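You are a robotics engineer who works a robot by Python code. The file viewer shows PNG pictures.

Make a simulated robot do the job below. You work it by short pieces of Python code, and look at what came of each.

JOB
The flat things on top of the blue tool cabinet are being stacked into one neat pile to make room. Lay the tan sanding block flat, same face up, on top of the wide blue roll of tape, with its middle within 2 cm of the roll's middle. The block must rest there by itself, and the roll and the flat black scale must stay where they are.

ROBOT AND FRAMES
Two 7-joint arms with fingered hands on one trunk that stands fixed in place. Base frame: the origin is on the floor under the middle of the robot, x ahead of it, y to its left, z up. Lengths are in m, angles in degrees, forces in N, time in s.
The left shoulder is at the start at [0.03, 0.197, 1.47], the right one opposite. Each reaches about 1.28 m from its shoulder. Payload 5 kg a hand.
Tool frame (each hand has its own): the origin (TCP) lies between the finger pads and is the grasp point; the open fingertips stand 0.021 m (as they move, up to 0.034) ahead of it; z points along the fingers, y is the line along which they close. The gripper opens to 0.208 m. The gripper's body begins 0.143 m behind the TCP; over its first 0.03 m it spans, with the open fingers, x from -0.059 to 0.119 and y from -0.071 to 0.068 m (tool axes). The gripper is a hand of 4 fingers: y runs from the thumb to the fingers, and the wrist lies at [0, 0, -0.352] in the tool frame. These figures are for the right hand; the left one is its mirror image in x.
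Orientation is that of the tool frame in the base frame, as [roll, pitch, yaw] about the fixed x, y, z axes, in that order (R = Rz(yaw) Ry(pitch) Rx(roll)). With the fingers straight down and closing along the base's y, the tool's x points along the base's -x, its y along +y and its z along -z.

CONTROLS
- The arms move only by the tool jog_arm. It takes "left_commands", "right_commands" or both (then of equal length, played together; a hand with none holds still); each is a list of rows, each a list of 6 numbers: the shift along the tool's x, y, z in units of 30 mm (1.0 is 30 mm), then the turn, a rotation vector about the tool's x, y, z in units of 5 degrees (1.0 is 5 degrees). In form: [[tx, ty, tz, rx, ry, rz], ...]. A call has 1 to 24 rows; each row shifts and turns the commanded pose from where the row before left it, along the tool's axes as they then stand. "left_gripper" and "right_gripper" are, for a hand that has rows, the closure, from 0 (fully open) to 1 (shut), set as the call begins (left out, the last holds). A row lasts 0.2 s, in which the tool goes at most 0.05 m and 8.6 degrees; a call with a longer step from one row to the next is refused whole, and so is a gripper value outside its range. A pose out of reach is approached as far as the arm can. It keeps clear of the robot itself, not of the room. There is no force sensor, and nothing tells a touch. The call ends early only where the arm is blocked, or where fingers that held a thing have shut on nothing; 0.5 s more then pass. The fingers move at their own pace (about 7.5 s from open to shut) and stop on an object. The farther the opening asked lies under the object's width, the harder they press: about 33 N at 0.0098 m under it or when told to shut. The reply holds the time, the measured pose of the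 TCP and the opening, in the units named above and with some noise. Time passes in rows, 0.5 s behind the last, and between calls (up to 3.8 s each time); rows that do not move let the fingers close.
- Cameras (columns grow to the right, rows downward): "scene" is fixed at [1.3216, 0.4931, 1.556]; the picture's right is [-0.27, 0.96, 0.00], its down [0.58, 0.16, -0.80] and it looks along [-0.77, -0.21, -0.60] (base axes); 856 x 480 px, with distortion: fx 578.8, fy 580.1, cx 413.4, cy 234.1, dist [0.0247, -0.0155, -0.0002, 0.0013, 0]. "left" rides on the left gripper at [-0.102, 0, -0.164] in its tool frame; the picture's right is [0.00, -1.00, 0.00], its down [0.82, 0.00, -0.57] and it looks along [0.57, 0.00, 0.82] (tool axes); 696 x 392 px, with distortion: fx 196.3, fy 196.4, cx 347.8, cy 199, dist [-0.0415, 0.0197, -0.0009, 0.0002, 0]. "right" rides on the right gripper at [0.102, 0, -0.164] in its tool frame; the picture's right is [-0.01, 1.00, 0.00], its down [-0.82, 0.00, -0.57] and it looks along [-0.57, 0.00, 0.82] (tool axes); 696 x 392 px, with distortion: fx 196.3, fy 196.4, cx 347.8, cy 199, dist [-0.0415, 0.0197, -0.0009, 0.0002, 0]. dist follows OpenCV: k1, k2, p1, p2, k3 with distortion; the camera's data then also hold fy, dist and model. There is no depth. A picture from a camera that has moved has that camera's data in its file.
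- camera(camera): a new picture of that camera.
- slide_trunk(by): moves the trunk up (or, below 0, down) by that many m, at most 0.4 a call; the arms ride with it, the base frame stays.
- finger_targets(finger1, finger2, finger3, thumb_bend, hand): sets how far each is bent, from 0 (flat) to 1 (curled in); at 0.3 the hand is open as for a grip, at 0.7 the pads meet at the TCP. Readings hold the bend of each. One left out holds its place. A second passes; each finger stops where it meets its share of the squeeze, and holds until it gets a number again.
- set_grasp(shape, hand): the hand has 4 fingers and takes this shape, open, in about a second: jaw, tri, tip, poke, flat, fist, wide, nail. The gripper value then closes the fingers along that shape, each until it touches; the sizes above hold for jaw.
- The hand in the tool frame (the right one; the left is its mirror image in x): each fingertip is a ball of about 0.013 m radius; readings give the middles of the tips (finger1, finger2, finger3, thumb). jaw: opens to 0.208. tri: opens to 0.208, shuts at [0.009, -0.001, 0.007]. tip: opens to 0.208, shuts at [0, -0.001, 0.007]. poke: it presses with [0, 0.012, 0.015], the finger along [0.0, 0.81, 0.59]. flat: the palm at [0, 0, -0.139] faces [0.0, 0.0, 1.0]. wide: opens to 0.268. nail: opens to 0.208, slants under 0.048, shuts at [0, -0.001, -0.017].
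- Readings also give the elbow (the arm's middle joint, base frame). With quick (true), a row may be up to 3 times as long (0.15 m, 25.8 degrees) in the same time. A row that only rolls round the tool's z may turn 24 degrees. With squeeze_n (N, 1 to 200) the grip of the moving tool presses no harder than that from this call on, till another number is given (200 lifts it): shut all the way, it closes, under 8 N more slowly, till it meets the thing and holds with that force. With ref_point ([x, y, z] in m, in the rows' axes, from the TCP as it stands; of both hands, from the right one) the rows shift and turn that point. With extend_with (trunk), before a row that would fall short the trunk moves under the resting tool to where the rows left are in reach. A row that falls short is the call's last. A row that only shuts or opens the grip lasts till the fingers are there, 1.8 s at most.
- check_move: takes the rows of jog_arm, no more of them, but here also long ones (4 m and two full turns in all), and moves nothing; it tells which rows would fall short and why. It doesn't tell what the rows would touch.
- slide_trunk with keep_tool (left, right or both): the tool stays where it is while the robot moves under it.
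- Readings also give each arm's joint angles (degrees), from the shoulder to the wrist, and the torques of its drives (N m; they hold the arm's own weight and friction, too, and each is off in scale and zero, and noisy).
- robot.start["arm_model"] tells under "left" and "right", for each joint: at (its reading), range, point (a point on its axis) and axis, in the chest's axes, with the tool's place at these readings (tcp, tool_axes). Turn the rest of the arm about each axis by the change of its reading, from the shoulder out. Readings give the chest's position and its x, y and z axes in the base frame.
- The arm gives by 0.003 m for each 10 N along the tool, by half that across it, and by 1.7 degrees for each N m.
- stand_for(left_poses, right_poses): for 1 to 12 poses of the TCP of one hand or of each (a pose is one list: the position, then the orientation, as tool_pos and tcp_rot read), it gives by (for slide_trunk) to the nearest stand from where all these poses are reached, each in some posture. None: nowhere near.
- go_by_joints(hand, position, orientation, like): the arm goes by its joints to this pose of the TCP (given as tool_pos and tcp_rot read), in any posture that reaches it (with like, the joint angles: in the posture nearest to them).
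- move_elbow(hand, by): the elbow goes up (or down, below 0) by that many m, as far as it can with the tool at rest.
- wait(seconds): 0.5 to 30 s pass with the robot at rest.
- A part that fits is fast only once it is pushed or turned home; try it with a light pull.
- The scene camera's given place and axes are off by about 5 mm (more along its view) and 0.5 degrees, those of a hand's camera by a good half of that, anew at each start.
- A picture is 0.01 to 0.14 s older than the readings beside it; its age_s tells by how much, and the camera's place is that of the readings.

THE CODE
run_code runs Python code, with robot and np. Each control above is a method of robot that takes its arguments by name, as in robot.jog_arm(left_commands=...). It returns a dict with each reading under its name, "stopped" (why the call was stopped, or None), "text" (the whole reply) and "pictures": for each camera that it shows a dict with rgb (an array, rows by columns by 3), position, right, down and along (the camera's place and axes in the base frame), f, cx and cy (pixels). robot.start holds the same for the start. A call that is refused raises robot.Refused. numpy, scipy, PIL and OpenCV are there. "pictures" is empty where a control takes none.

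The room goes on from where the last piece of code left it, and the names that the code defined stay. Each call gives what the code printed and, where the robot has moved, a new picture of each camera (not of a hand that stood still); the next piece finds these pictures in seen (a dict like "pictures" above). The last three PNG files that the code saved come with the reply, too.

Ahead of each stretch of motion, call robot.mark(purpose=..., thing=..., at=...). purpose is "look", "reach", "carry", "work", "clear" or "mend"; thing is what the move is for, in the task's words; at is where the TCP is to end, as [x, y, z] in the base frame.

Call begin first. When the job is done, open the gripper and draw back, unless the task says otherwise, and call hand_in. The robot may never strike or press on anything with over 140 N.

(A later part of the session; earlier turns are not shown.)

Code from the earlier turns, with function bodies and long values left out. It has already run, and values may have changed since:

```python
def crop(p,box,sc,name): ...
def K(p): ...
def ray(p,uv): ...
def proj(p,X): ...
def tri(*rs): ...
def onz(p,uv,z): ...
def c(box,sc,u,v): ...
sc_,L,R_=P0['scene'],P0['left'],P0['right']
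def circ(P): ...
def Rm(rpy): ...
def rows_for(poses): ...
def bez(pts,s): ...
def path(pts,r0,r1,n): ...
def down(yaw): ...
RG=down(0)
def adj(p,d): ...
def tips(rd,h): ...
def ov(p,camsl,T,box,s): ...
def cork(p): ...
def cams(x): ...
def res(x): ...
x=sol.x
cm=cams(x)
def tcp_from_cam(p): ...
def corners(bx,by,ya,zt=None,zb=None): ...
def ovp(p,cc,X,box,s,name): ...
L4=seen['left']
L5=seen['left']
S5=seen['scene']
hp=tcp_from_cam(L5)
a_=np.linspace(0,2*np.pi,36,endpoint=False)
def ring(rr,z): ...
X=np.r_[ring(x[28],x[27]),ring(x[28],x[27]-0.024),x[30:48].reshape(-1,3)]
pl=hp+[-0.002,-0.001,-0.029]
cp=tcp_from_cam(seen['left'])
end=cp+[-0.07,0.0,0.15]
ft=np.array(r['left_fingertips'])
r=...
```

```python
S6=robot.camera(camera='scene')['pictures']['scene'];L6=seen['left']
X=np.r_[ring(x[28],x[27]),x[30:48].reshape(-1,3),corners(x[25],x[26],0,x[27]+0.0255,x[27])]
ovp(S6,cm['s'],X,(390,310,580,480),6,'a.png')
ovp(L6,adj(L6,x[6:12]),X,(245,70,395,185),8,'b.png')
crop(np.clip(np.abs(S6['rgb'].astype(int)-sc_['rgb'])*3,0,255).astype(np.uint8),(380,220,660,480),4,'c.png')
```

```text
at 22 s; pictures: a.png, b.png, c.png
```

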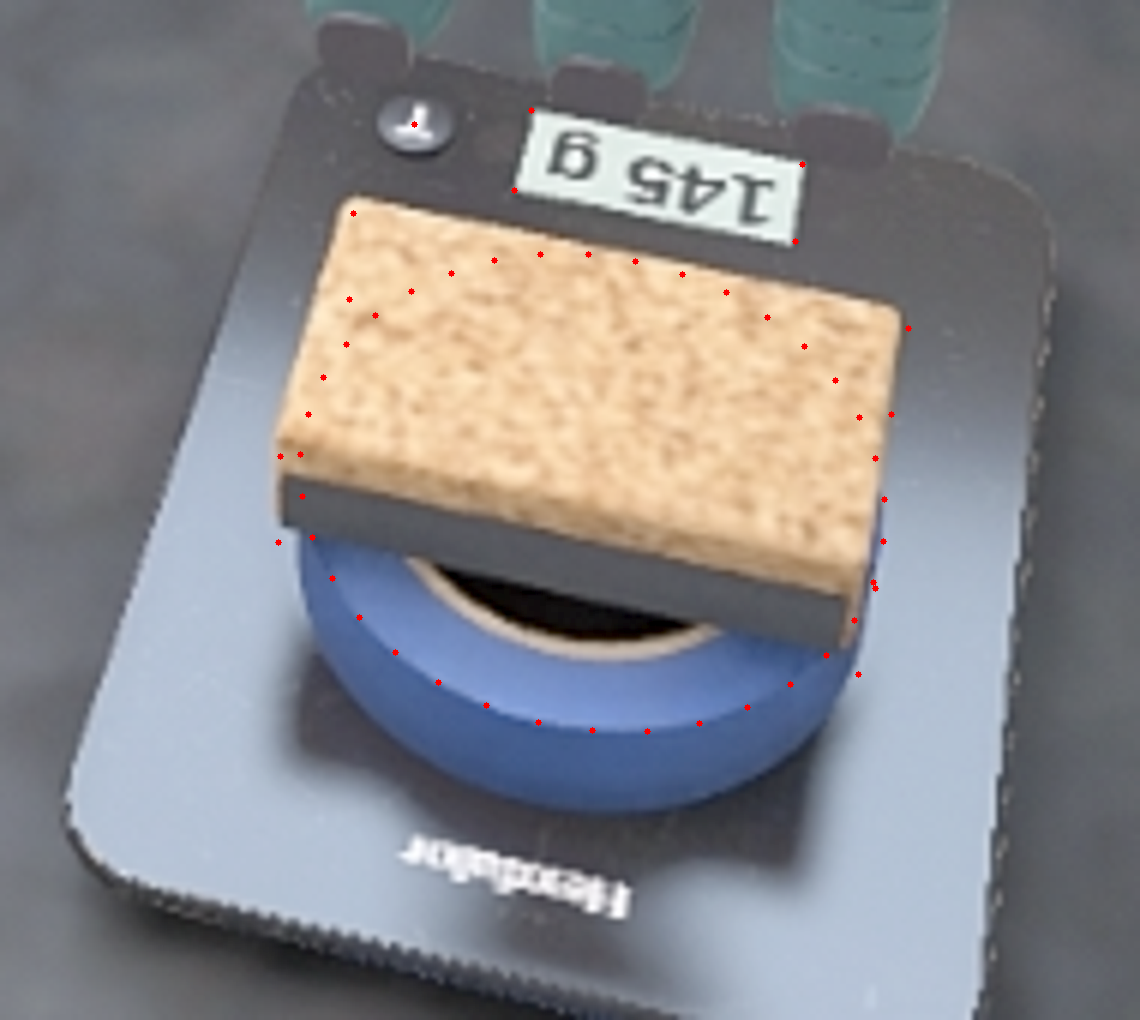

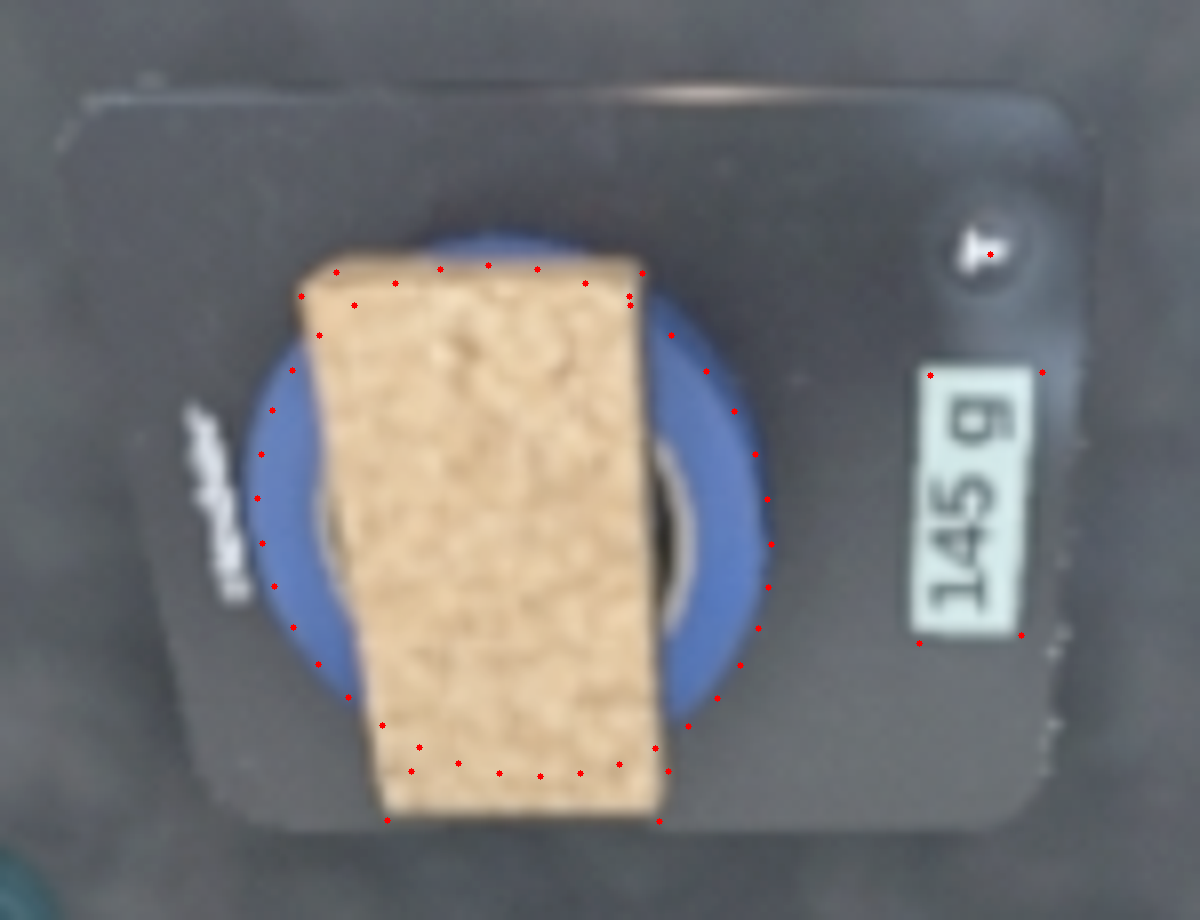

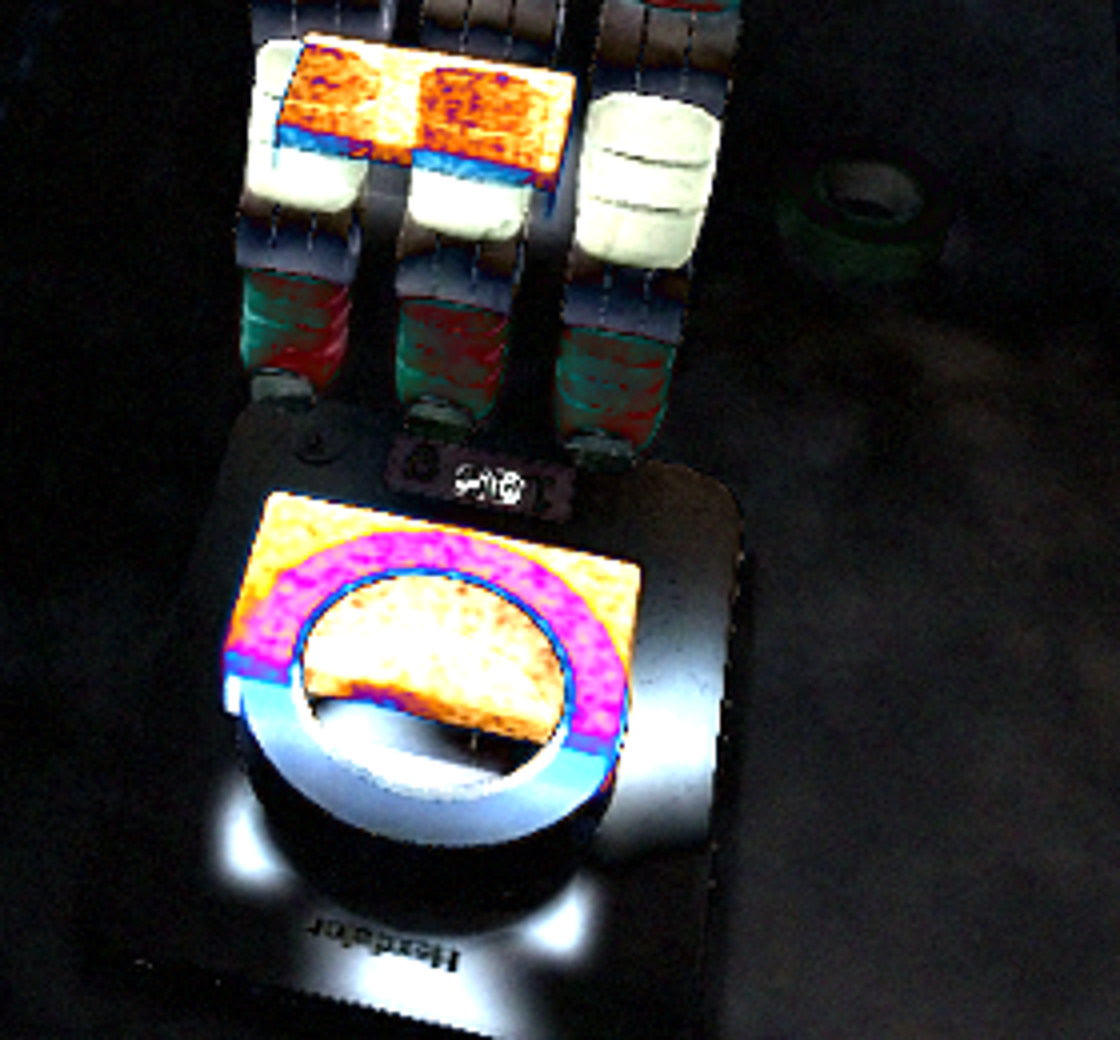

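Request:
hand_in()

```text
Handed in.
```

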